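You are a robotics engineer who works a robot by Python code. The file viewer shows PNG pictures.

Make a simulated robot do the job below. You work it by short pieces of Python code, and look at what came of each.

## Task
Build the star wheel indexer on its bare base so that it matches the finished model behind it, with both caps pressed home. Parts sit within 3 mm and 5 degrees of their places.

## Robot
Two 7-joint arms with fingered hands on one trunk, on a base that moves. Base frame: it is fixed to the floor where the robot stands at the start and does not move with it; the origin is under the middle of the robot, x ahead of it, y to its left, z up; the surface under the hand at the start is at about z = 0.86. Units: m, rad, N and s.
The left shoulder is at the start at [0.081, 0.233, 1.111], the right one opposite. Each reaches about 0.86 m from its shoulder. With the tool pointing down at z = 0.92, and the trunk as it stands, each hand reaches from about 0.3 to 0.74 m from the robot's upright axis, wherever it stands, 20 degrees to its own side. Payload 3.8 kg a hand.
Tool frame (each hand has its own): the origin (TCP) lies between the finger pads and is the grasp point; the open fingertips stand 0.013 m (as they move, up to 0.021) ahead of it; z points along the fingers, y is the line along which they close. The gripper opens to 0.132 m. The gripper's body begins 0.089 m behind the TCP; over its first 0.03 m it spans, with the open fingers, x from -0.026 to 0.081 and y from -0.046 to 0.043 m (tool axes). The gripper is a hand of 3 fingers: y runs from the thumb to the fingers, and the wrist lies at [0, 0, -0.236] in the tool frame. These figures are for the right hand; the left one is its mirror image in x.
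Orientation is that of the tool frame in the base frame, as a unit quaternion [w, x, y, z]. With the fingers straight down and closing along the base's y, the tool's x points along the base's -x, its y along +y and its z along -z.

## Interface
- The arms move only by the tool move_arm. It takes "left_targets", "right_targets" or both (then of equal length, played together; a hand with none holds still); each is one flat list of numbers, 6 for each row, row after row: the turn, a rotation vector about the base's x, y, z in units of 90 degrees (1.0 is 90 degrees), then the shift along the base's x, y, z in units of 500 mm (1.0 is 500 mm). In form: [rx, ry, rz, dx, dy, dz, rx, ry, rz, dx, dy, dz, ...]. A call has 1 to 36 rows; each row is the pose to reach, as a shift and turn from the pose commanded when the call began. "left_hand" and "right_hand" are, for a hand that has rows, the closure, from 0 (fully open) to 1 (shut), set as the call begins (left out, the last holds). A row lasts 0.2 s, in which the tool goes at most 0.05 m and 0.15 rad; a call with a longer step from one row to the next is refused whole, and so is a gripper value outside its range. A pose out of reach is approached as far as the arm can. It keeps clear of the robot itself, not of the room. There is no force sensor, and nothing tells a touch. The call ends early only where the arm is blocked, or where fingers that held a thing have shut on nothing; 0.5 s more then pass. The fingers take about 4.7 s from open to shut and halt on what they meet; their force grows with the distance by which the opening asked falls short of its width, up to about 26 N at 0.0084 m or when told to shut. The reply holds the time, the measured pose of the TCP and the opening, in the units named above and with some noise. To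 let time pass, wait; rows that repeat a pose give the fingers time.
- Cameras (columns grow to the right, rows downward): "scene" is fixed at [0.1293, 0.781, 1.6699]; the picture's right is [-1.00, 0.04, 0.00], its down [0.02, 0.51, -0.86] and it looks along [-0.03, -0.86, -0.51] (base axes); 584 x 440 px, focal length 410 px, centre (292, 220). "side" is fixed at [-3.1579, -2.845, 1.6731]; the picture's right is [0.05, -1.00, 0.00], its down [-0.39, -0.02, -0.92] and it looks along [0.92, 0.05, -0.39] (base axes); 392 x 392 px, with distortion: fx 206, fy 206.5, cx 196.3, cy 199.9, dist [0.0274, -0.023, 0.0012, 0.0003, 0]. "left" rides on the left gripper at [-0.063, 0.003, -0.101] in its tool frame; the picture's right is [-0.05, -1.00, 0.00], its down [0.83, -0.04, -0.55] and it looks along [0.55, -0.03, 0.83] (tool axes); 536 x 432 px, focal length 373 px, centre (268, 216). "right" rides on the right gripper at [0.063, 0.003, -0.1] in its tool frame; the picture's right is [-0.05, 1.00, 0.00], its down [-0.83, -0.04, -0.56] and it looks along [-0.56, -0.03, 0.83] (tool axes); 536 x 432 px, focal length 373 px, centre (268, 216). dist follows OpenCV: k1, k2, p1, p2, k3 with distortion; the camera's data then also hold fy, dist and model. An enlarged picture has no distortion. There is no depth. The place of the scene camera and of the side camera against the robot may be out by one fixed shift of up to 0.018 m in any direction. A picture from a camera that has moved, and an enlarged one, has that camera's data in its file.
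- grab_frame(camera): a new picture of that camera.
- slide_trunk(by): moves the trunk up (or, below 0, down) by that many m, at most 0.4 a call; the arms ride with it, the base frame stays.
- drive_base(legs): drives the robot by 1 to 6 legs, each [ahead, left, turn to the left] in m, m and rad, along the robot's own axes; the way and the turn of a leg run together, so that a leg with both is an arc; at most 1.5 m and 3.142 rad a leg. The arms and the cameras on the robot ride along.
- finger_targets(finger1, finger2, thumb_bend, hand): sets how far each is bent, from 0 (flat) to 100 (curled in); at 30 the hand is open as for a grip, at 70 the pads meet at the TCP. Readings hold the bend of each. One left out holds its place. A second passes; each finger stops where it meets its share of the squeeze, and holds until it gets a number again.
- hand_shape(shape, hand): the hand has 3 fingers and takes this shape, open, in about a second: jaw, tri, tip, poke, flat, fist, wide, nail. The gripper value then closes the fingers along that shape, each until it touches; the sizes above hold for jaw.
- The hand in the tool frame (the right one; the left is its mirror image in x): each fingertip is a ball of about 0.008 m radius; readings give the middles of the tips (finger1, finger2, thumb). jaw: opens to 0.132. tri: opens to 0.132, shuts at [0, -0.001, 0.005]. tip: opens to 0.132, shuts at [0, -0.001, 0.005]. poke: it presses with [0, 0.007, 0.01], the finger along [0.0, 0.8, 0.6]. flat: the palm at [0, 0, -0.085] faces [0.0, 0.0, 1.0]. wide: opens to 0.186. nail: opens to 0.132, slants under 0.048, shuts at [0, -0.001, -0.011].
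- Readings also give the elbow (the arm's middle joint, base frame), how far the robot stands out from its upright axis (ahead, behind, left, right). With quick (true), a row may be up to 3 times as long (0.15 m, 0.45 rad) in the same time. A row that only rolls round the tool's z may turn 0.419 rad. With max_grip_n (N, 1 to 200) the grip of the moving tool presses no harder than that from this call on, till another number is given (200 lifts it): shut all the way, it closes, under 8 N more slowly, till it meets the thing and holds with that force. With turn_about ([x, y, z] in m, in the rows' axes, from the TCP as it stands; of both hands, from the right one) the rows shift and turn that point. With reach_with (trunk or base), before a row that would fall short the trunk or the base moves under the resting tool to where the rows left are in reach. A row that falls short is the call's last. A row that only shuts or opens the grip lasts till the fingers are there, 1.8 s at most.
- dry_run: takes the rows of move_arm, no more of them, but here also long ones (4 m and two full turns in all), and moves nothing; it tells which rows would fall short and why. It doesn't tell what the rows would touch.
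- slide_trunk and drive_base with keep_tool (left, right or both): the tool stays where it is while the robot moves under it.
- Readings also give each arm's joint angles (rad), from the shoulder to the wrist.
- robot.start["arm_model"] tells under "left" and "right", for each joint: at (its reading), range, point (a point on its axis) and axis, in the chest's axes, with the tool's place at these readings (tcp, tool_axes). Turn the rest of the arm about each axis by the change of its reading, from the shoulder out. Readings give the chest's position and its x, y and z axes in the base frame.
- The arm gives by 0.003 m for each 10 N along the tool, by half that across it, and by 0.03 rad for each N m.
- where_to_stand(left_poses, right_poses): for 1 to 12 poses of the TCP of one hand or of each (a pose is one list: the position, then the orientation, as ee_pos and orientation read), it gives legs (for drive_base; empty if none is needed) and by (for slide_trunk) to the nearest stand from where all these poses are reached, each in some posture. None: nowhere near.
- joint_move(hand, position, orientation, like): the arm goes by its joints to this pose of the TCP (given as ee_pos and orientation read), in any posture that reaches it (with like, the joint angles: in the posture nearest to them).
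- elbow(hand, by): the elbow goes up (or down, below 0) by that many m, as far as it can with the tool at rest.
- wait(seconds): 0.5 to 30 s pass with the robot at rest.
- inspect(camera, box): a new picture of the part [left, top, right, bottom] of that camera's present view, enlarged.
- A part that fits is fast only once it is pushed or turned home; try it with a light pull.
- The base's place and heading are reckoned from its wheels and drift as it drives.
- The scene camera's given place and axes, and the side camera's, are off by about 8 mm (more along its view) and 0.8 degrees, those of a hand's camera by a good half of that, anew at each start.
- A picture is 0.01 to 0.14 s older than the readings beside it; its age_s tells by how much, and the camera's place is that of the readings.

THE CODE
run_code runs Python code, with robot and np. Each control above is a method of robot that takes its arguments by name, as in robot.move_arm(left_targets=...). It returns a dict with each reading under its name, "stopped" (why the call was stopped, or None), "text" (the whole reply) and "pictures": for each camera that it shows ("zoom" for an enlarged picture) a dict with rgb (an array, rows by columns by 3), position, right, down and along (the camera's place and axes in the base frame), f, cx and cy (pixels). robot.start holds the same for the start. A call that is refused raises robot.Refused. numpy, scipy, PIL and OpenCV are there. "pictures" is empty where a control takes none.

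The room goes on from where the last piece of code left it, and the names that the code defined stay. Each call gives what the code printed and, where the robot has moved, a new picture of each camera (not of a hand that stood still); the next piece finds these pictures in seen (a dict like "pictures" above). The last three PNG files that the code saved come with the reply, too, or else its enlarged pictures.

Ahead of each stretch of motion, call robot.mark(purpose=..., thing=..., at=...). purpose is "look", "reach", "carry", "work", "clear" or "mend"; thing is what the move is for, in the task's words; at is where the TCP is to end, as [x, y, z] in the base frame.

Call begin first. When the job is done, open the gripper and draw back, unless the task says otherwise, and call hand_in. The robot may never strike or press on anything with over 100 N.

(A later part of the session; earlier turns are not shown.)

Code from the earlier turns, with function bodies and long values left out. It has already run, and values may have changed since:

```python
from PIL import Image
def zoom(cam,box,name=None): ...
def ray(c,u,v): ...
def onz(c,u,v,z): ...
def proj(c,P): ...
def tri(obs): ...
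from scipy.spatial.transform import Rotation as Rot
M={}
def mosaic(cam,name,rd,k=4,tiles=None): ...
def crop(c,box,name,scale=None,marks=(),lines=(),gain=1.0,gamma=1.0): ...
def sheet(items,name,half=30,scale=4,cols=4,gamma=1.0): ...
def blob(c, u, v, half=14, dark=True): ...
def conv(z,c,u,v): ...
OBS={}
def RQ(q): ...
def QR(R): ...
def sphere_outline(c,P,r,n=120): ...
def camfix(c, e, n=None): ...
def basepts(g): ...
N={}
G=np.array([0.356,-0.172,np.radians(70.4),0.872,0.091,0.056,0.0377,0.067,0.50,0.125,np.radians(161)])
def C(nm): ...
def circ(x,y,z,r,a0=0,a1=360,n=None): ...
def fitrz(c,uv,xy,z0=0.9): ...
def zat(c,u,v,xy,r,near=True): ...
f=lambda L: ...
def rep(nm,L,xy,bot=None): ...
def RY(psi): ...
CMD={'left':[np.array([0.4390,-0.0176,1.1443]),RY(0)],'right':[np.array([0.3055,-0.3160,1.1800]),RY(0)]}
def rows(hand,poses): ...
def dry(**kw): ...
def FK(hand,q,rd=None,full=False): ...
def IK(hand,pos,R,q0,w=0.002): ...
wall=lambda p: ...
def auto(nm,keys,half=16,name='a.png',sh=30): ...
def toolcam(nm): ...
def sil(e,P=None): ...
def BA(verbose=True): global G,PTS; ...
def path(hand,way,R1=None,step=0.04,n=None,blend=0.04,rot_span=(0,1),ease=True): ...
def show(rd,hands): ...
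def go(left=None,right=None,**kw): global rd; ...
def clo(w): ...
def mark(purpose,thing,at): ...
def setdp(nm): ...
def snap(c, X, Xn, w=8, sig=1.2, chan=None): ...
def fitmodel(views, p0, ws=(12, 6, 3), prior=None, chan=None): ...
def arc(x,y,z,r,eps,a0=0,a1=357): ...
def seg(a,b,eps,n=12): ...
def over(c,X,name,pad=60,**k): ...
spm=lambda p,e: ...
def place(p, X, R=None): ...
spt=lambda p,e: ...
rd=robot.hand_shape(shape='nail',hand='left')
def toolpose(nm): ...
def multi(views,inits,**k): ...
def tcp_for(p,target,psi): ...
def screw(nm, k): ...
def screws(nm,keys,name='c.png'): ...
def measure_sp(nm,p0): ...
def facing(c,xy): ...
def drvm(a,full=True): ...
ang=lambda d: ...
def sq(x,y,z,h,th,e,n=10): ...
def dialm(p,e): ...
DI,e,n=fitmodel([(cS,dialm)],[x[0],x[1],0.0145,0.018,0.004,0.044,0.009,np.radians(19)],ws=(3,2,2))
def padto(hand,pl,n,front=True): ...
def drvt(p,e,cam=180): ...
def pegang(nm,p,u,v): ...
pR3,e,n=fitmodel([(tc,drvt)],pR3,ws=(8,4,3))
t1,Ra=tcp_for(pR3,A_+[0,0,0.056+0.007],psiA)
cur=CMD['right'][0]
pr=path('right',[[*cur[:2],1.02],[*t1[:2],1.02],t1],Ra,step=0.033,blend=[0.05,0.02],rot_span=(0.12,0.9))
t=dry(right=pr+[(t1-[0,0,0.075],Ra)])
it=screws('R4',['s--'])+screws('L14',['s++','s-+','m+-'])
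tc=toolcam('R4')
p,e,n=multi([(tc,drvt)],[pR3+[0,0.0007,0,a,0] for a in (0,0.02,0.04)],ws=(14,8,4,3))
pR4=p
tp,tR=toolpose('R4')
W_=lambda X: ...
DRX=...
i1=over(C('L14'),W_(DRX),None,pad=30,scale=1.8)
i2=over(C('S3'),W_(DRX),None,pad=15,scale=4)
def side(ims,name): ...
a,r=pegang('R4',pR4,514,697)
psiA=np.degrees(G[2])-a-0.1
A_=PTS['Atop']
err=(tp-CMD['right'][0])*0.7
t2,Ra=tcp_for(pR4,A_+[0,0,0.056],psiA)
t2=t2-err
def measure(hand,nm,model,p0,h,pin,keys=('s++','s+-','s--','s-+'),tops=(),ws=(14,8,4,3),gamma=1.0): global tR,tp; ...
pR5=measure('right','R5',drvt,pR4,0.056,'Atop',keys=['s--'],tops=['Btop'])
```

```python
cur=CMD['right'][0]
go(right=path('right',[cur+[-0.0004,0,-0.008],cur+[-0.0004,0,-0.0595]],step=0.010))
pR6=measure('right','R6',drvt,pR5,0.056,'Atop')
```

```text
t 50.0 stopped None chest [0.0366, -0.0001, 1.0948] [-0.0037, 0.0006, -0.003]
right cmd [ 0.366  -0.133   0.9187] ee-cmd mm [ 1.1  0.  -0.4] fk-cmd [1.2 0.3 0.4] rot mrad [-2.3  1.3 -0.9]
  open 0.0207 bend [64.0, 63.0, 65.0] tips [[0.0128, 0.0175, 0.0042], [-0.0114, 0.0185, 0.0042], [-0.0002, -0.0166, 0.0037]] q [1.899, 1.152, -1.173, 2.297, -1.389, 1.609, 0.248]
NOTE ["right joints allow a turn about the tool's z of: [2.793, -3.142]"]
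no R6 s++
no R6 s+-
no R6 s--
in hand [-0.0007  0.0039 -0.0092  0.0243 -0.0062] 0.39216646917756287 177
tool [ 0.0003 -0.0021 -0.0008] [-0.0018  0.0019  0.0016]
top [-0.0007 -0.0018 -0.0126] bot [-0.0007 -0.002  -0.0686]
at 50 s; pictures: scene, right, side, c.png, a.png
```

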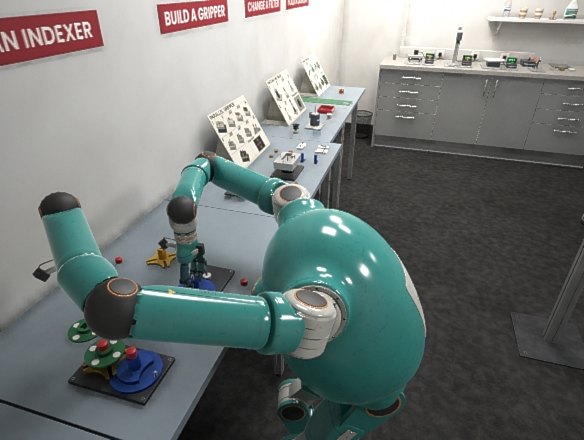

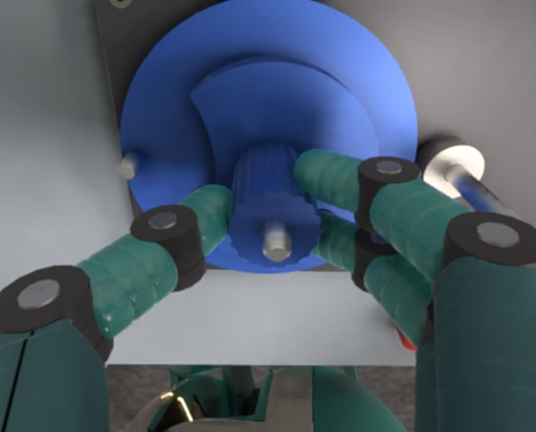

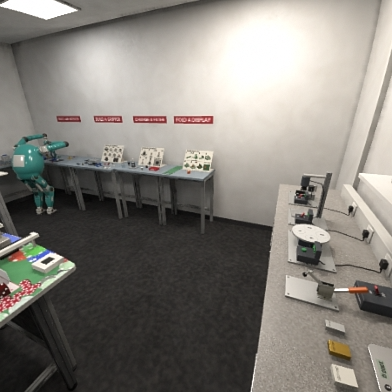

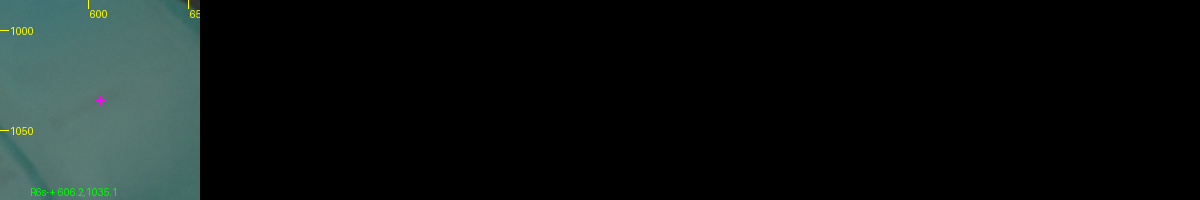

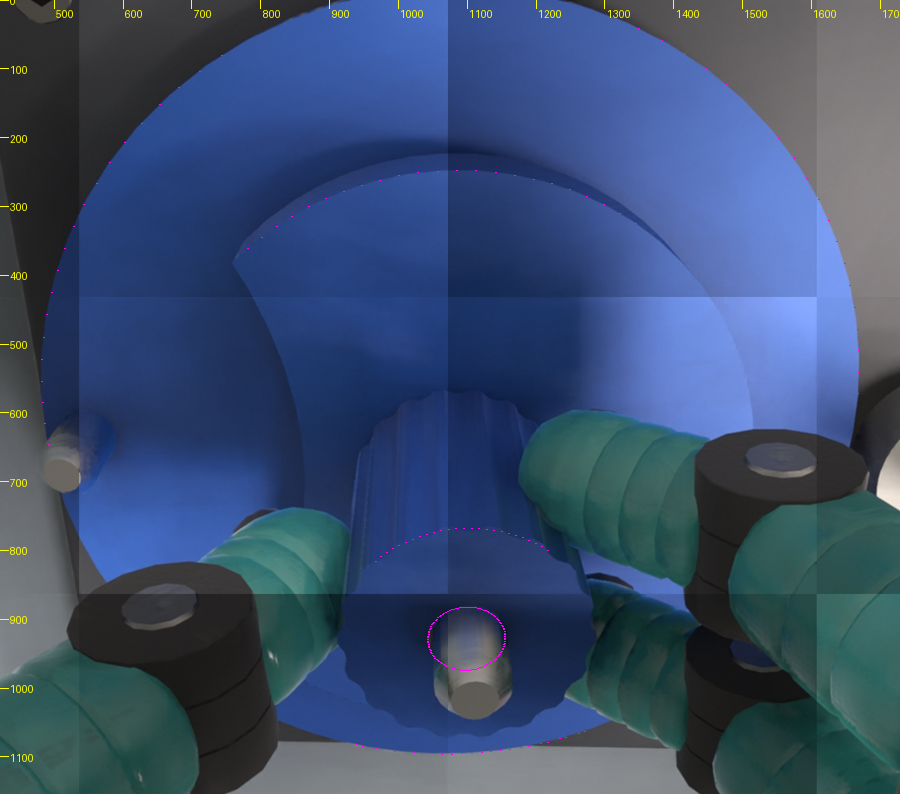

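```python
del OBS['R6','s-+']; OBS['R6','Atop']=(1111,1018); BA(False)
tp,tR=toolpose('R6');print(tp+tR.apply(place(pR6,np.array([[0,0,0],[0,0,-0.056]])))-PTS['Atop'])
print('peg',ang(onz(C('R6'),511.5,690,G[3]+0.0207)[:2]-PTS['Atop'][:2])-np.degrees(G[2]))
zt=PTS['sp'][2]-0.011; s0=PTS['star']; print(zt,s0)
def rz(X,th): return Rot.from_euler('z',th).apply(X)
def star2d(z,e,sw=0.0043,rl=0.042,ks=range(4)):
    # slots along +x
    o=[]
    for k in ks:
        X=np.vstack([seg([0.026,sw,z],[0.052,sw,z],e,8),seg([0.026,-sw,z],[0.052,-sw,z],e,8),arc(0.075/2**.5,0.075/2**.5,z,rl,e,185,265)])
        o.append(rz(X,k*np.pi/2))
    return np.vstack(o)
def starm(a):
    def fn(p,e):
        x,y,th,H,hs,hp,sw,rl,rh=p
        return np.vstack([rz(star2d(zt+hp,e,sw,rl),th)+[x,y,0],arc(x,y,zt+H,0.0042,e),sq(x,y,zt+H,hs,th,e),arc(x,y,zt+hp,rh,e,a-70,a+70)])
    return fn
vs=[(C(n),starm(facing(C(n),s0))) for n in ('R0','R1')]
ST,e,n=fitmodel(vs,[s0[0],s0[1],np.radians(24.5),s0[2]-zt,0.008,0.008,0.0043,0.042,0.013],ws=(6,4,2));print(ST,np.degrees(ST[2]),e,n)
side([over(vs[1][0],[vs[1][1](ST,0),circ(ST[0],ST[1],zt+0.029,ST[8]),sq(ST[0],ST[1],zt+0.029,0.009,ST[2],0,30)],None,pad=20),over(vs[0][0],[vs[0][1](ST,0),circ(ST[0],ST[1],zt+0.029,ST[8]),sq(ST[0],ST[1],zt+0.029,0.009,ST[2],0,30)],None,pad=20)],'a.png')
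```

```text
[[-0.0006  0.0002 -0.0116]
 [-0.0007  0.0002 -0.0676]]
peg -0.3325073917994388
0.8608889046389588 [ 0.5016 -0.3249  0.9054]
[ 0.5016 -0.3248  0.4214  0.0446  0.0081  0.0077  0.0045  0.0419  0.0135] 24.143062474238032 0.05750014862069255 712
at 50 s; pictures: a.png
```

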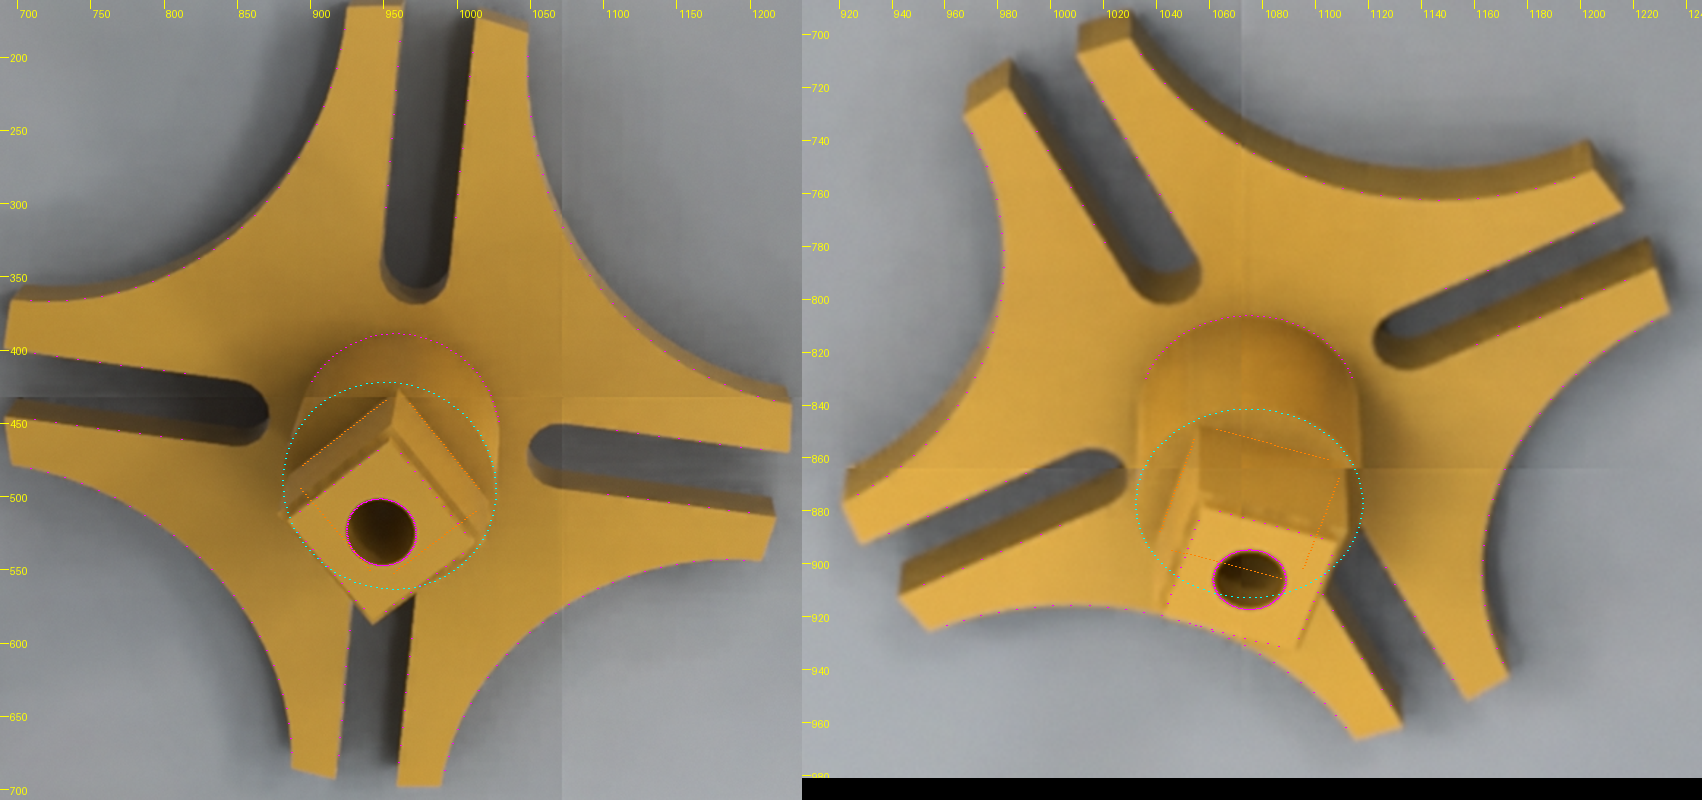

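```python
cur,Rc=CMD['right'];B_=PTS['Btop']
Rs=RY(203); gs=np.array([*ST[:2],0.0])-Rs.apply([0,0.0028,0])-[0.0005,-0.0003,0]; gs[2]=0.932
pr=path('right',[[*cur[:2],0.99],[*gs[:2],0.985],gs],Rs,step=0.038,blend=0.03,rot_span=(0.18,0.9))
t=dry(right=pr+[([*gs[:2],0.887],Rs),([*gs[:2],1.0],Rs),([*B_[:2],1.0],Rs),([*B_[:2],0.905],Rs)]);print(len(pr),t)
if t.startswith('every'):
    mark('clear','driver wheel',[*cur[:2],0.97]); go(right=[(cur,Rc)],right_hand=clo(0.042))
    mark('reach','star wheel',[*gs[:2],0.887]); go(right=pr)
```

```text
12 every row is in reach
right fingertips at the last pose, as now bent (base frame): [[0.359, -0.219, 0.901], [0.337, -0.23, 0.9], [0.334, -0.192, 0.901]]
t 51.1 stopped None chest [0.0364, 0.0002, 1.0948] [-0.0037, 0.0006, -0.003]
right cmd [ 0.366  -0.133   0.9187] ee-cmd mm [-0.8 -0.4 -0.1] fk-cmd [ 0.5 -0.   0.5] rot mrad [-2.3  1.3 -0.9]
  open 0.0422 bend [57.0, 57.0, 58.0] tips [[0.0121, 0.0296, 0.0052], [-0.0118, 0.0296, 0.0057], [-0.0002, -0.0302, 0.0045]] q [1.899, 1.154, -1.173, 2.3, -1.389, 1.609, 0.251]
NOTE ["right joints allow a turn about the tool's z of: [2.793, -3.142]"]
t 53.9 stopped None chest [0.0333, -0.0006, 1.0944] [-0.0037, 0.0006, -0.003]
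right cmd [ 0.5   -0.322  0.932] ee-cmd mm [-0.   1.6  0.1] fk-cmd [-2.1  0.9 -0.1] rot mrad [-1.6 -2.4  1.2]
  open 0.042 bend [57.0, 57.0, 58.0] tips [[0.0121, 0.0296, 0.0052], [-0.0118, 0.0296, 0.0057], [-0.0002, -0.0302, 0.0045]] q [1.714, 1.477, -1.094, 1.799, -1.415, 1.63, -1.225]
NOTE ["right joints allow a turn about the tool's z of: [4.189, -1.745]"]
at 54 s; pictures: scene, right, side
```

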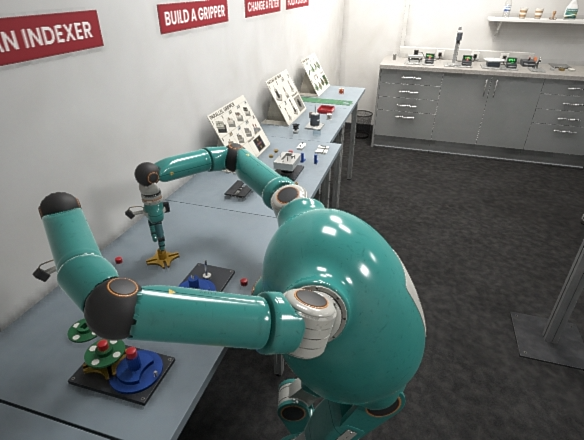

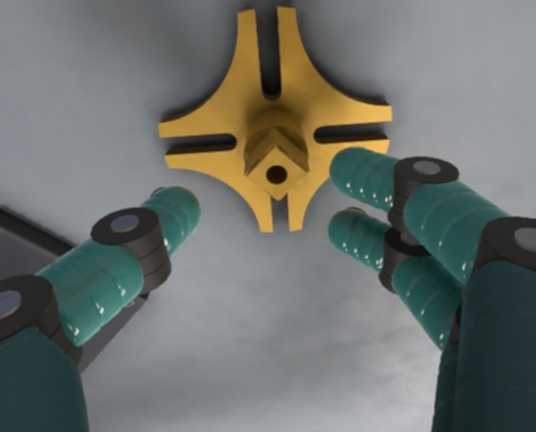

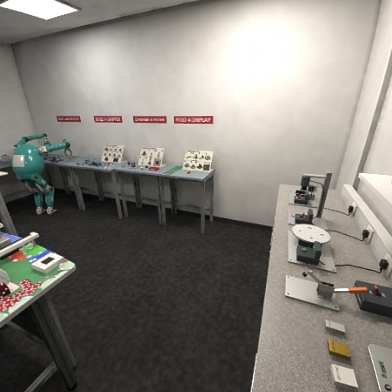

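```python
HS=0.0446
def start_(p,e):
    return place(p,np.vstack([arc(0,0,0,0.0042,e),sq(0,0,0,0.0081,0,e),star2d(-HS+0.0077,e,0.0045,0.0419)]))
pR7=measure('right','R7',start_,[0,0.0045,0.0265,0,0,np.radians(-1.1)],HS,np.array([*ST[:2],zt]),keys=[],ws=(20,10,5,3))
```

```text
in hand [ 0.0003  0.0049  0.0263  0.0009 -0.0005 -0.019 ] 0.07396709290671358 320
tool [-0.0006  0.0011  0.0013] [-0.0011 -0.0011  0.0013]
top [-0.     -0.0004  0.0461] bot [-0.     -0.0005  0.0015]
at 54 s; pictures: a.png
```

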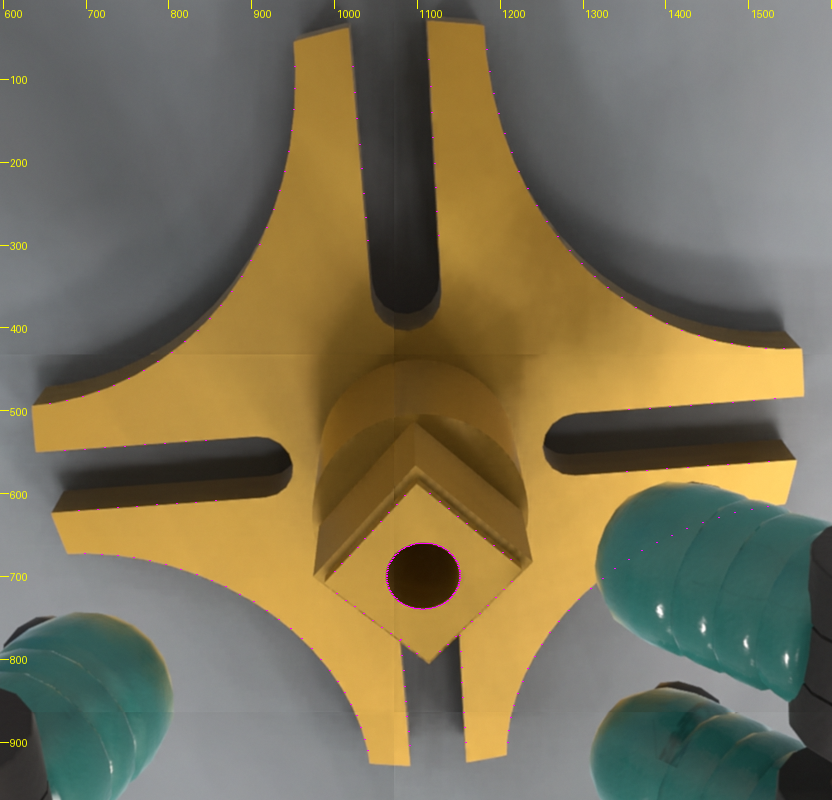

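```python
gs=CMD['right'][0]+Rs.apply([0.0006,0.0017,0.0445])
mark('reach','star wheel',gs)
go(right=path('right',[gs+[0,0,0.025],gs],step=0.012))
go(right=[(gs,Rs)],right_hand=1.0,max_grip_n=12)
pR8=measure('right','R8',start_,[-0.0005,0.003,-0.018,0,0,-0.019],HS,np.array([*ST[:2],zt]),keys=[],ws=(20,10,5,3))
```

```text
t 55.2 stopped None chest [0.0332, -0.0006, 1.0944] [-0.0037, 0.0006, -0.003]
right cmd [ 0.5012 -0.3233  0.8875] ee-cmd mm [ 1.6  1.  -0.2] fk-cmd [-0.5  0.9 -1.3] rot mrad [-1.6 -2.4 -0.8]
  open 0.042 bend [57.0, 57.0, 58.0] tips [[0.0121, 0.0296, 0.0052], [-0.0118, 0.0296, 0.0057], [-0.0002, -0.0302, 0.0045]] q [1.63, 1.457, -1.119, 1.806, -1.477, 1.539, -1.229]
NOTE ["right joints allow a turn about the tool's z of: [4.189, -1.745]"]
t 57.1 stopped None chest [0.0332, -0.0005, 1.0944] [-0.0037, 0.0006, -0.003]
right cmd [ 0.5012 -0.3233  0.8875] ee-cmd mm [1.4 1.1 0.2] fk-cmd [-0.8  0.7 -1.3] rot mrad [-1.2 -4.3 -0.8]
  open 0.0181 bend [64.0, 63.0, 65.0] tips [[0.0114, 0.0167, 0.0057], [-0.012, 0.0177, 0.0056], [-0.0006, -0.0162, 0.0039]] q [1.63, 1.457, -1.119, 1.806, -1.477, 1.541, -1.229]
NOTE ["right joints allow a turn about the tool's z of: [4.189, -1.745]"]
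in hand [-0.0018  0.0029 -0.0188  0.0017 -0.0005 -0.0144] 0.05654098595613229 285
tool [ 0.0016  0.0026 -0.    ] [-0.0025 -0.001   0.0004]
top [0.0008 0.0008 0.0454] bot [0.0008 0.0007 0.0008]
at 57 s; pictures: scene, right, side, a.png
```

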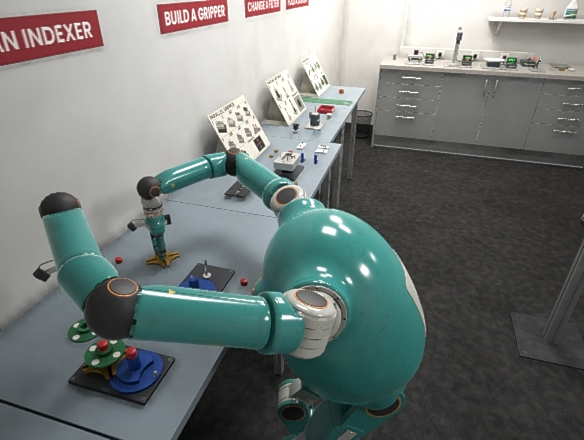

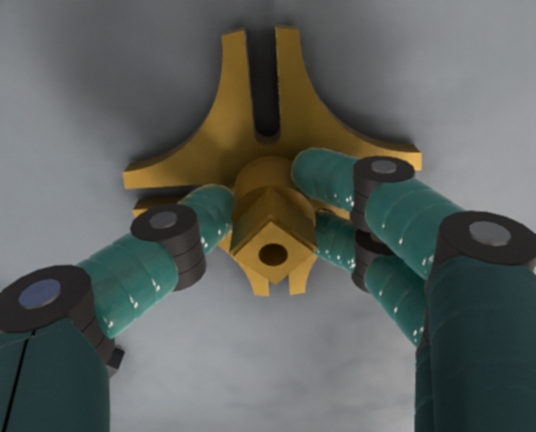

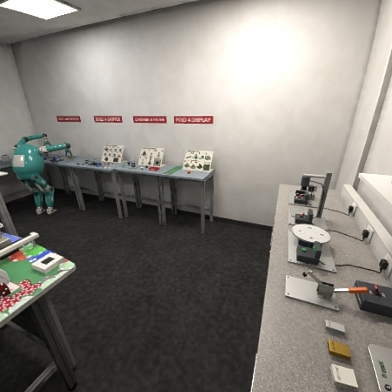

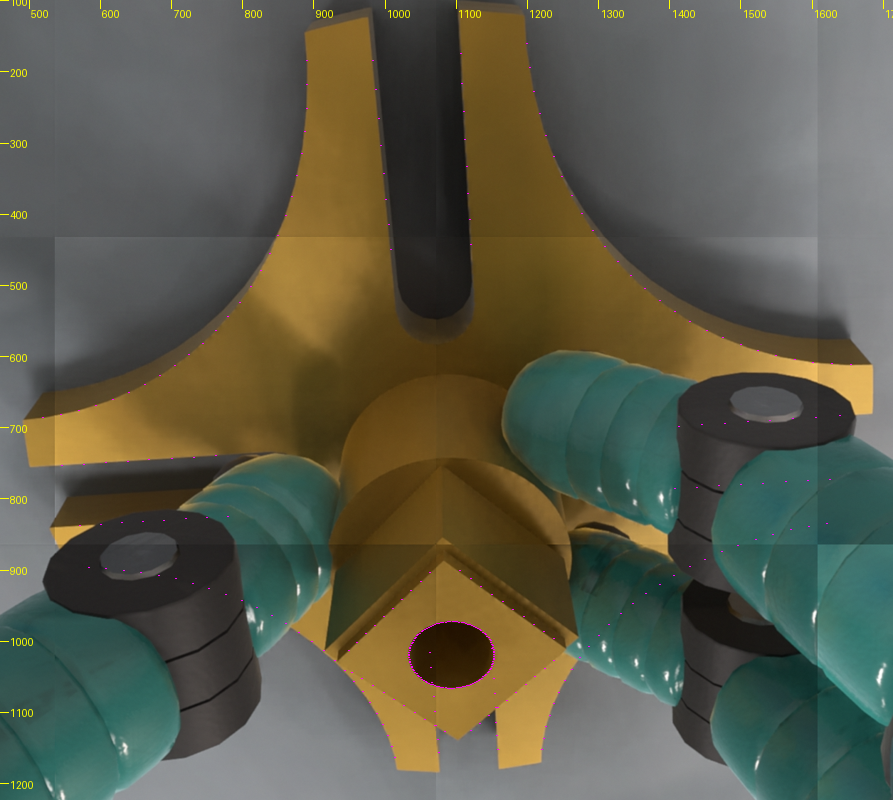

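```python
TH=np.degrees(G[2])-45
psi=180+TH+np.degrees(pR8[5])
t1,Rb=tcp_for(pR8,B_+[0,0,HS+0.007],psi); t1=t1-[0.0005,-0.0005,0]
cur=CMD['right'][0]
pr=path('right',[[*cur[:2],1.0],[*t1[:2],1.0],t1],Rb,step=0.033,blend=[0.05,0.02],rot_span=(0.12,0.9))
t=dry(right=pr+[(t1-[0,0,0.066],Rb)]);print(len(pr),psi,t)
if t.startswith('every'):
    mark('carry','star wheel',[*t1[:2],t1[2]-0.063]); go(right=pr)
    pR9=measure('right','R9',start_,pR8,HS,'Btop',keys=[],ws=(20,10,5,3))
```

```text
13 204.74217112260058 every row is in reach
right fingertips at the last pose, as now bent (base frame): [[0.358, -0.214, 0.902], [0.337, -0.226, 0.902], [0.333, -0.188, 0.903]]
t 60.2 stopped None chest [0.0333, -0.0005, 1.0941] [-0.0037, 0.0006, -0.003]
right cmd [ 0.3403 -0.2036  0.9726] ee-cmd mm [-1.6  0.5  0.5] fk-cmd [-3.4  0.1  0.4] rot mrad [-4.1 -2.  -4.5]
  open 0.0181 bend [65.0, 64.0, 65.0] tips [[0.0114, 0.0167, 0.0057], [-0.012, 0.0177, 0.0056], [-0.0006, -0.0162, 0.0039]] q [1.894, 1.468, -1.005, 2.402, -1.183, 1.649, -0.583]
NOTE ["right joints allow a turn about the tool's z of: [3.665, -2.443]"]
in hand [-0.0025  0.0029 -0.0188  0.0055  0.029  -0.0049] 0.31070183937452517 281
tool [-0.0012 -0.0005  0.0028] [-0.0031 -0.0019 -0.0038]
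top [-0.0024 -0.0003  0.0544] bot [-0.0012  0.0003  0.0098]
at 60 s; pictures: scene, right, side, a.png
```

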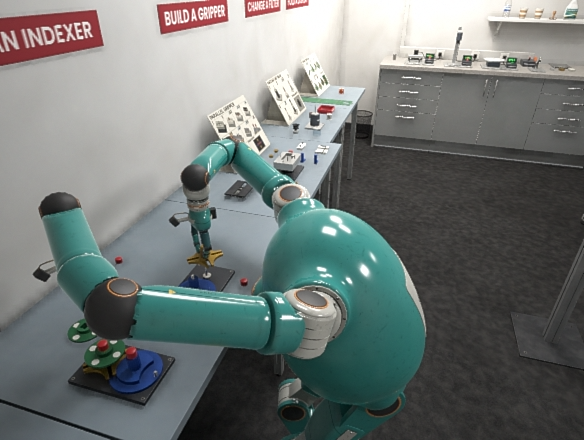

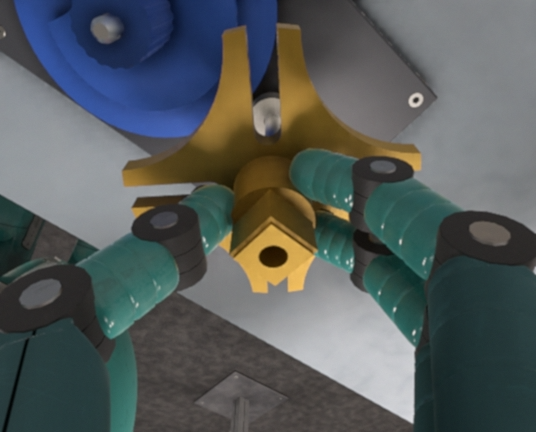

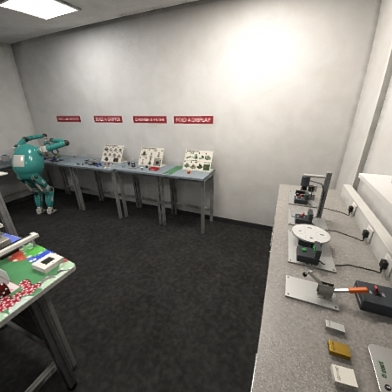

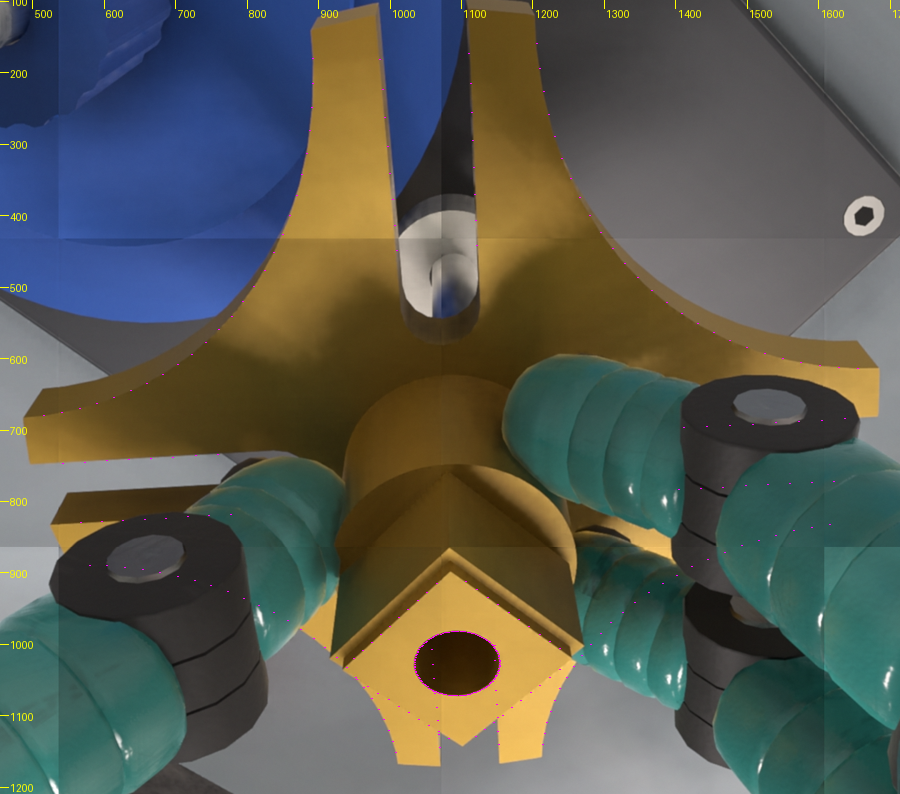

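```python
it=screws('R9',['s+-']);BA(False)
def pintop(nm,k):
    c=C(nm);X=PTS[k]
    p,e,n=multi([(c,lambda p,e:arc(p[0],p[1],X[2],0.0024,e))],[X[:2]+[a,b] for a in (-.0006,0,.0006) for b in (-.0006,0,.0006)],ws=(5,3,2))
    q=proj(c,[p[0],p[1],X[2]]);OBS[nm,k]=tuple(q);return [(k,M[nm],*q)]
it+=pintop('R9','Atop')
mosaic('left','L15',rd,tiles=[(1,2),(2,2),(1,3),(2,3),(2,0)]);setdp('L15'); mosaic('scene','S4',rd,tiles=[(1,2)])
it+=screws('L15',['s++','s-+','m+-'])
sheet(it,'c.png',half=50,scale=3,cols=5,gamma=0.7);BA(False)
p=pR9;tp,tR=toolpose('R9');print('tool',tp-CMD['right'][0],(tR*CMD['right'][1].inv()).as_rotvec())
W_=lambda X:tp+tR.apply(place(p,np.atleast_2d(X)))
print('top',W_([0,0,0.])-PTS['Btop'],'bot',W_([0,0,-HS])-PTS['Btop'])
SX=tp+tR.apply(start_(p,0))
side([over(C('L15'),SX,None,pad=30,scale=1.8),over(C('S4'),SX,None,pad=15,scale=5)],'b.png')
```

```text
tool [-0.0013  0.0001  0.0009] [-0.0031 -0.0015 -0.0043]
top [[-0.0026  0.0004  0.0524]] bot [[-0.0014  0.001   0.0078]]
at 60 s; pictures: c.png, b.png
```

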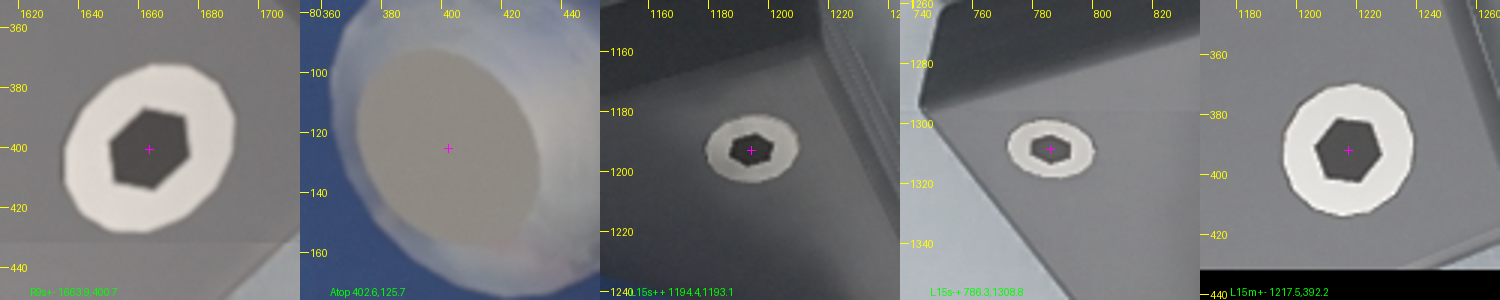

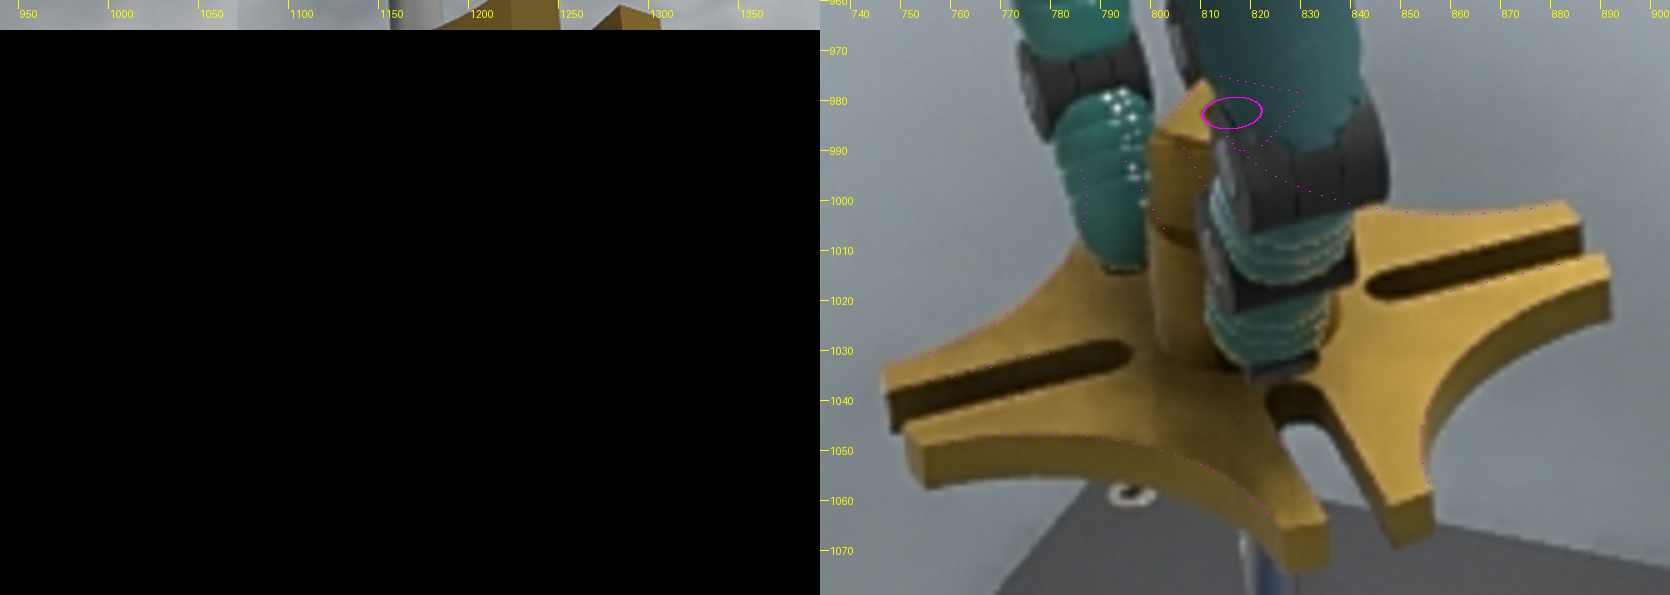

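```python
B_=PTS['Btop'];psi=180+TH+np.degrees(pR9[5])+0.12
t2,Rb=tcp_for(pR9,B_+[0,0,HS+0.001],psi); t2=t2-[-0.0003,-0.0002,0.0007]
Rb=Rot.from_rotvec([0.002,0.001,0])*Rb
go(right=path('right',[t2],Rb,n=3))
def measure(hand,nm,model,p0,h,pin,keys=(),tops=(),ws=(14,8,4,3),gamma=1.0):
    global tp,tR
    mosaic(hand,nm,rd);setdp(nm); it=screws(nm,keys)
    if it: BA(False)
    else: N[nm]=np.concatenate([M[nm]['dp'],np.zeros(3)])
    for k in tops: it+=pintop(nm,k)
    if tops: BA(False)
    if it: sheet(it,'c.png',half=50,scale=2,cols=len(it),gamma=0.7)
    tc=toolcam(nm);p,e,n=fitmodel([(tc,model)],p0,ws=ws);print('in hand',p,e,n)
    over(tc,model(p,0),'a.png',gamma=gamma)
    tp,tR=toolpose(nm);print('tool',tp-CMD[hand][0],(tR*CMD[hand][1].inv()).as_rotvec())
    if pin is not None:
        W=tp+tR.apply(place(p,np.array([[0,0,0],[0,0,-h],[1,0,0]])))-(PTS[pin] if isinstance(pin,str) else pin)
        print('top',W[0],'bot',W[1],'yaw',ang(W[2]-W[0])%90)
    return p
pR10=measure('right','R10',start_,pR9,HS,'Btop',keys=['s+-'],tops=['Atop'],ws=(8,4,3));print(TH)
```

```text
t 61.2 stopped None chest [0.0333, -0.0007, 1.0941] [-0.0037, 0.0006, -0.003]
right cmd [ 0.3414 -0.2039  0.9659] ee-cmd mm [0.4 2.6 1. ] fk-cmd [-2.2  1.1 -0.4] rot mrad [1.4 0.7 2.3]
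  open 0.0189 bend [65.0, 64.0, 65.0] tips [[0.0114, 0.0167, 0.0057], [-0.0117, 0.0185, 0.0053], [-0.0006, -0.0162, 0.0039]] q [1.876, 1.445, -1.019, 2.381, -1.192, 1.656, -0.604]
NOTE ["right joints allow a turn about the tool's z of: [3.665, -2.443]"]
in hand [-0.0021  0.0025 -0.0189 -0.0035  0.0111 -0.003 ] 0.43428664332526323 277
tool [-0.0005  0.0012  0.0002] [ 0.0032 -0.0003  0.0021]
top [-0.      0.0019  0.0452] bot [-0.0006  0.0014  0.0006] yaw 25.703420625742353
25.56825093007585
at 61 s; pictures: scene, right, side, c.png, a.png
```

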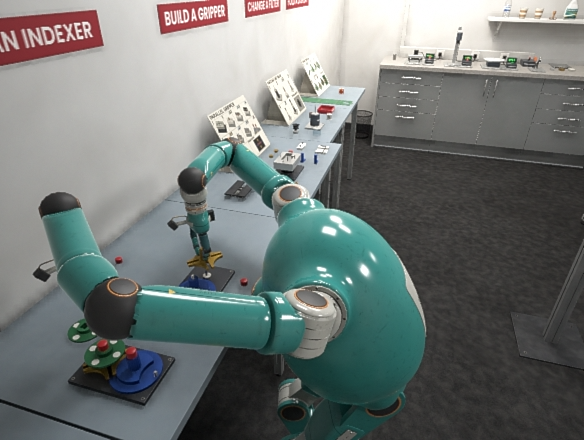

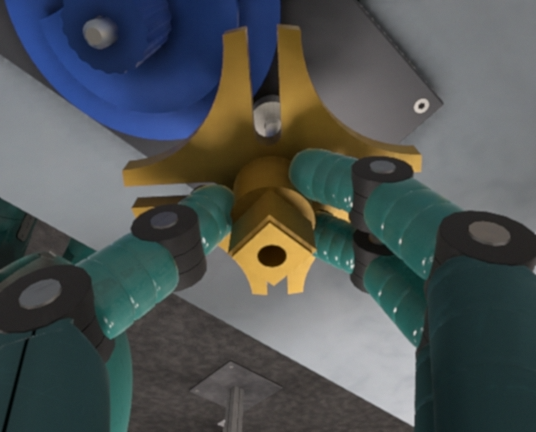

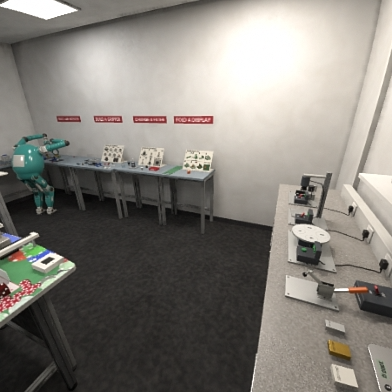

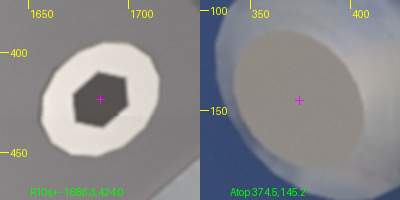

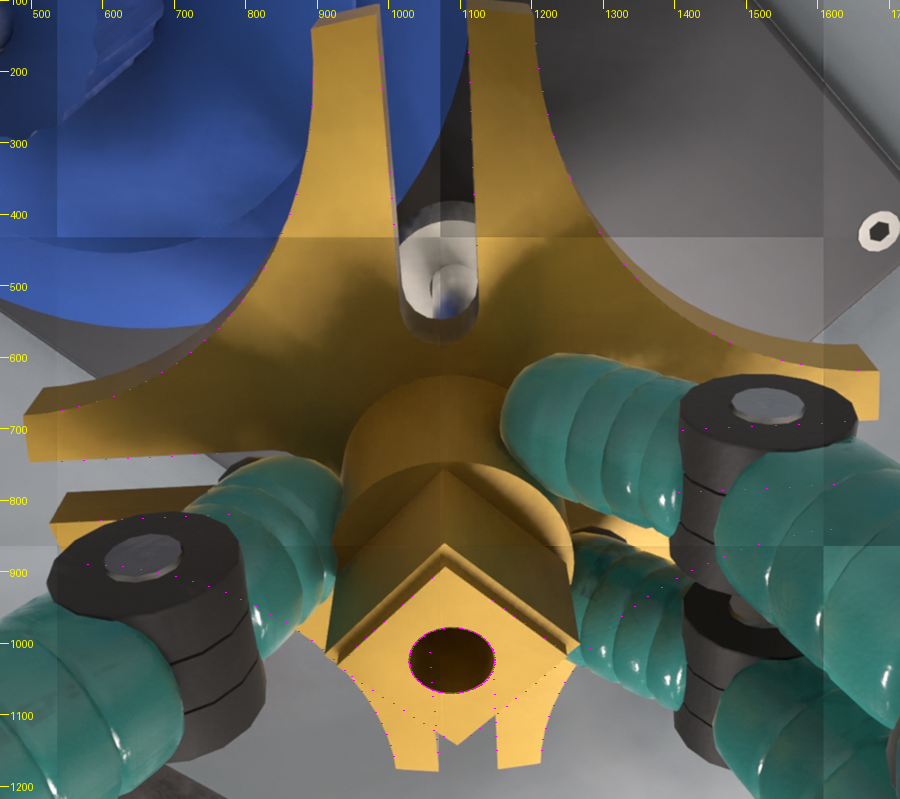

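```python
B_=PTS['Btop'];psi=180+TH+np.degrees(pR10[5])
t3,Rb=tcp_for(pR10,B_+[0,0,HS],psi); t3=t3-[-0.0005,0.0008,0.0003]
go(right=[(t3+[0,0,dz],Rb) for dz in (0.001,-0.0005,-0.003,-0.006,-0.010)])
pR11=measure('right','R11',start_,pR10,HS,'Btop',keys=['s+-'],tops=['Atop'],ws=(12,6,4,3))
```

```text
t 62.5 stopped None chest [0.0334, -0.0006, 1.0941] [-0.0037, 0.0006, -0.003]
right cmd [ 0.3417 -0.2053  0.9553] ee-cmd mm [-0.4  1.  -0.3] fk-cmd [-2.6 -0.  -1.1] rot mrad [-1.   0.2  0.6]
  open 0.0187 bend [65.0, 64.0, 65.0] tips [[0.0114, 0.0167, 0.0057], [-0.0117, 0.0185, 0.0053], [-0.0006, -0.0162, 0.0039]] q [1.843, 1.461, -1.023, 2.405, -1.23, 1.627, -0.609]
NOTE ["right joints allow a turn about the tool's z of: [3.665, -2.443]"]
in hand [-0.002   0.0024 -0.0189 -0.0046  0.0089 -0.0033] 0.3917480780447139 284
tool [-0.0005  0.0006 -0.0004] [-0.0019  0.0008  0.0024]
top [ 0.0001 -0.      0.0338] bot [-0.     -0.0002 -0.0108] yaw 25.726420935571184
at 63 s; pictures: scene, right, side, c.png, a.png
```

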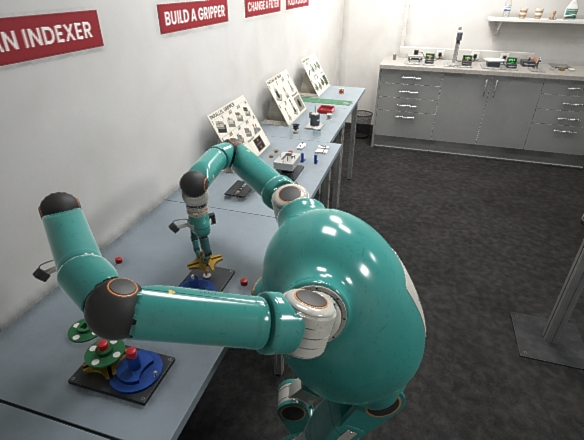

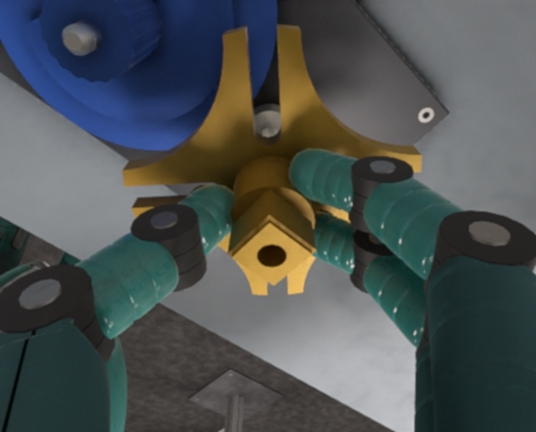

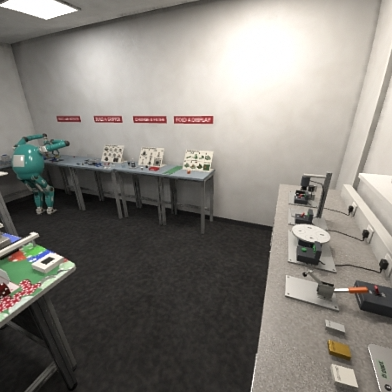

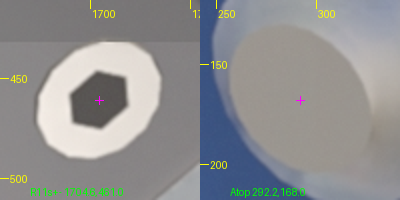

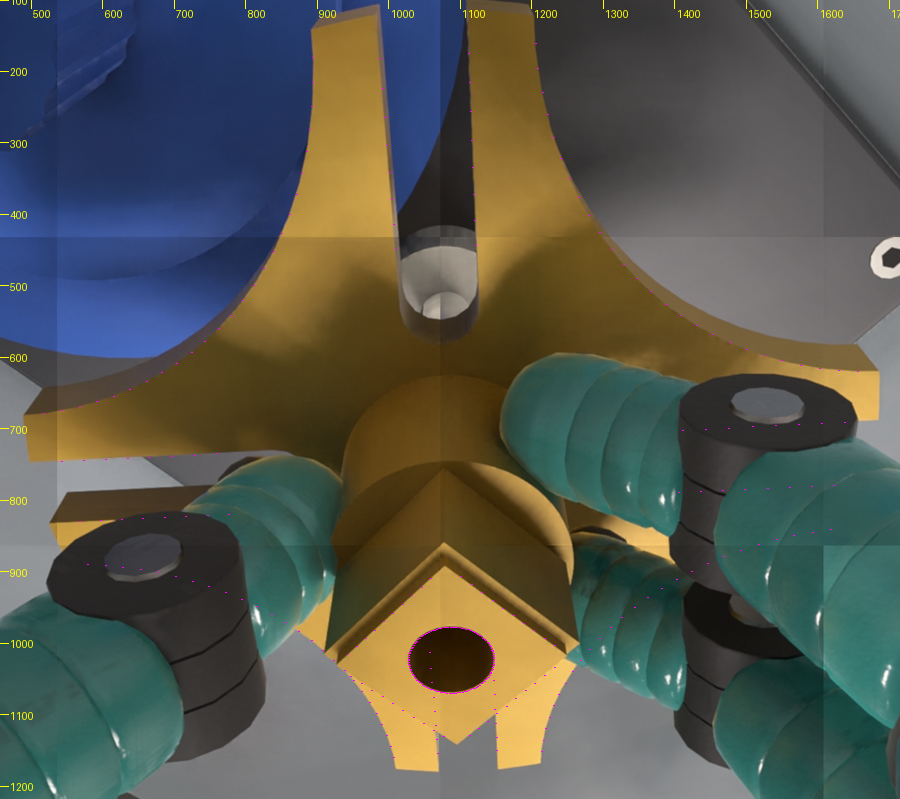

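```python
go(right=path('right',[CMD['right'][0]+[0,0,-0.035]],step=0.010))
pR12=measure('right','R12',start_,pR11,HS,'Btop',ws=(12,6,4,3),gamma=0.7)
```

```text
t 64.0 stopped None chest [0.0333, -0.0004, 1.0941] [-0.0037, 0.0006, -0.003]
right cmd [ 0.3417 -0.2053  0.9203] ee-cmd mm [-0.3  0.2 -0.1] fk-cmd [-2.1 -0.1 -0.9] rot mrad [-1.   0.2  0.6]
  open 0.0188 bend [65.0, 64.0, 65.0] tips [[0.0114, 0.016, 0.0048], [-0.0119, 0.0171, 0.0043], [-0.0006, -0.0162, 0.0039]] q [1.759, 1.45, -1.059, 2.436, -1.339, 1.571, -0.6]
NOTE ["right joints allow a turn about the tool's z of: [3.665, -2.443]"]
in hand [-0.002   0.0021 -0.019  -0.0026  0.0103 -0.0017] 0.0437673322767624 288
tool [-0.0001 -0.0003  0.0001] [-0.0007  0.0001  0.003 ]
top [ 0.0003 -0.0007 -0.0005] bot [ 0.0002 -0.0007 -0.0451] yaw 25.667741350010544
at 64 s; pictures: scene, right, side, a.png
```

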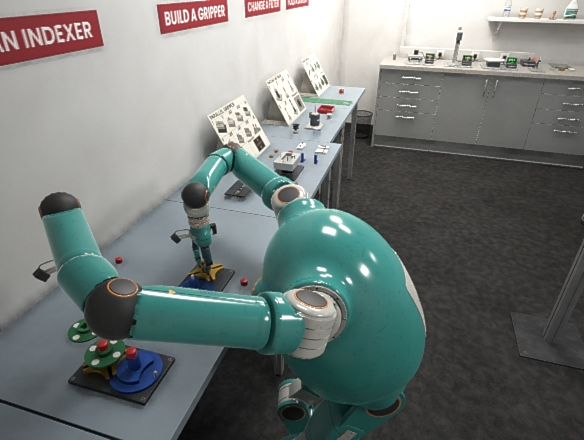

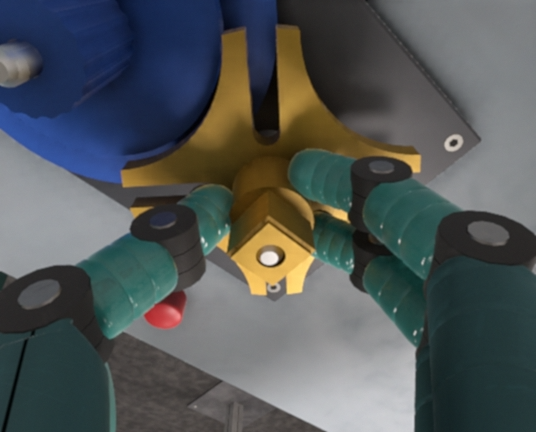

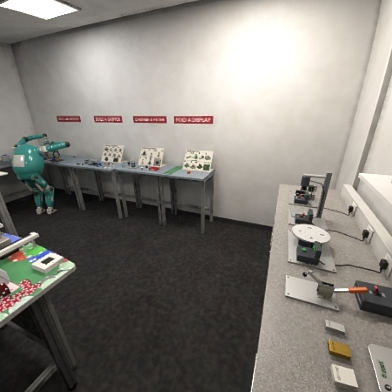

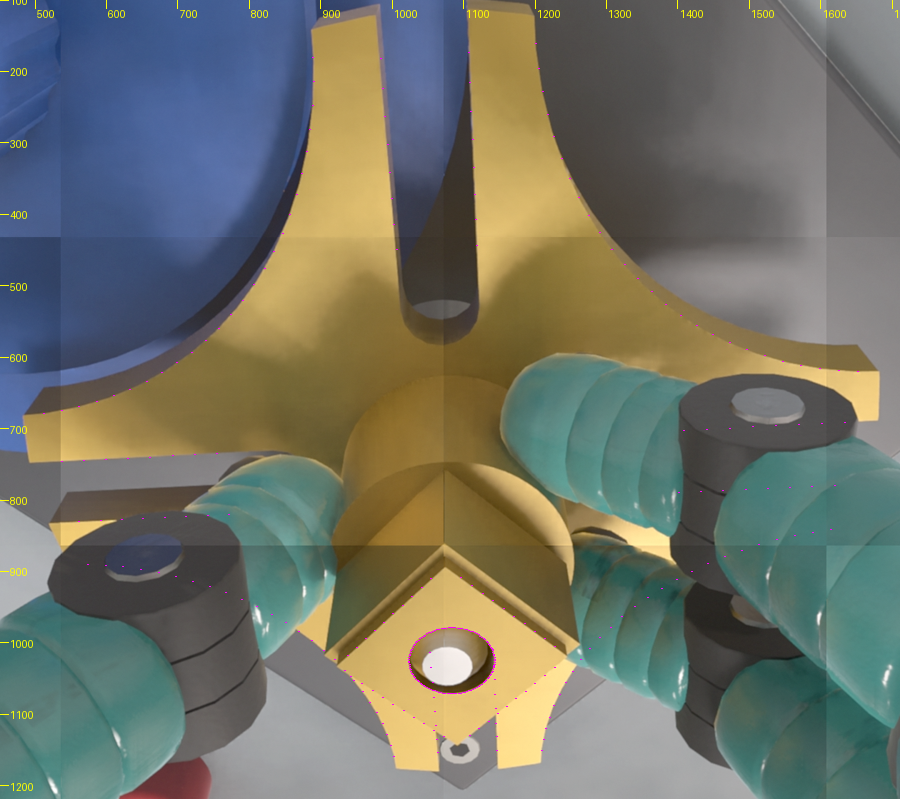

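```python
go(right=path('right',[CMD['right'][0]+[0,0,-0.0106]],step=0.005))
pR13=measure('right','R13',start_,pR12,HS,'Btop',keys=['s+-'],ws=(12,6,4,3),gamma=0.7)
zt=PTS['sp'][2]-0.011
def dialw(a):
    def fn(p,e):
        x,y,H,rh,hd,r,h,th=p
        return np.vstack([sq(x,y,zt+H,h,th,e),arc(x,y,zt+H,rh,e,a-80,a+80),arc(x,y,zt+hd,rh,e,a-60,a+60),arc(x,y,zt+hd,r,e),arc(x,y,zt,r,e,a-50,a+50)])
    return fn
vs=[(C(n),dialw(facing(C(n),DI))) for n in ('L13','S2')]
DI,e,n=fitmodel(vs,DI,ws=(6,3,2));print('dial',DI,np.degrees(DI[7]),e,n)
over(vs[0][0],vs[0][1](DI,0),'b.png',pad=20)
def capw(a,z0):
    def fn(p,e):
        x,y,r,H=p
        return np.vstack([arc(x,y,z0,r,e,a-75,a+75),arc(x,y,z0+H,r-0.0005,e,a+110,a+250)])
    return fn
CAP={};ims=[]
for k,ns in (('cap1',('L0','R1','S1','L13')),('cap2',('R0','R1','S2'))):
    x=onz(C(ns[0]),*((1577,952) if k=='cap1' else (1120.5,1163)),zt+0.015)
    vs=[(C(n),capw(facing(C(n),x),zt)) for n in ns]
    CAP[k],e,n=fitmodel(vs,[x[0],x[1],0.011,0.015],ws=(8,4,2));print(k,CAP[k],e,n)
    ims+=[over(c,fn(CAP[k],0),None,pad=12).resize((300,300)) for c,fn in vs[:3]]
side(ims,'c.png')
```

```text
t 65.0 stopped None chest [0.0332, -0.0006, 1.0941] [-0.0037, 0.0006, -0.003]
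right cmd [ 0.3417 -0.2053  0.9097] ee-cmd mm [-1.3 -0.1  0.1] fk-cmd [-2.4 -0.3 -1. ] rot mrad [-1.   0.2  0.6]
  open 0.0188 bend [65.0, 64.0, 65.0] tips [[0.0114, 0.016, 0.0048], [-0.0119, 0.0171, 0.0043], [-0.0006, -0.0162, 0.0039]] q [1.735, 1.442, -1.072, 2.443, -1.374, 1.559, -0.595]
NOTE ["right joints allow a turn about the tool's z of: [3.491, -2.443]"]
in hand [-0.0019  0.0021 -0.0192 -0.0049  0.0064 -0.0012] 0.45133233279834517 253
tool [-0.0003 -0.0001 -0.0003] [-0.0013 -0.0019  0.0019]
top [ 0.0002 -0.0004 -0.0113] bot [ 0.0001 -0.0006 -0.0559] yaw 25.57640227238383
dial [ 0.6319 -0.0133  0.0157  0.0191  0.0048  0.044   0.0094  0.3504] 20.07895345964795 0.018048086812773034 560
cap1 [ 0.2275 -0.1889  0.0109  0.0149] 0.09419597614969089 384
cap2 [ 0.6417 -0.3153  0.0111  0.0141] 0.021600552790168735 288
at 65 s; pictures: scene, right, side, a.png, b.png, c.png
```

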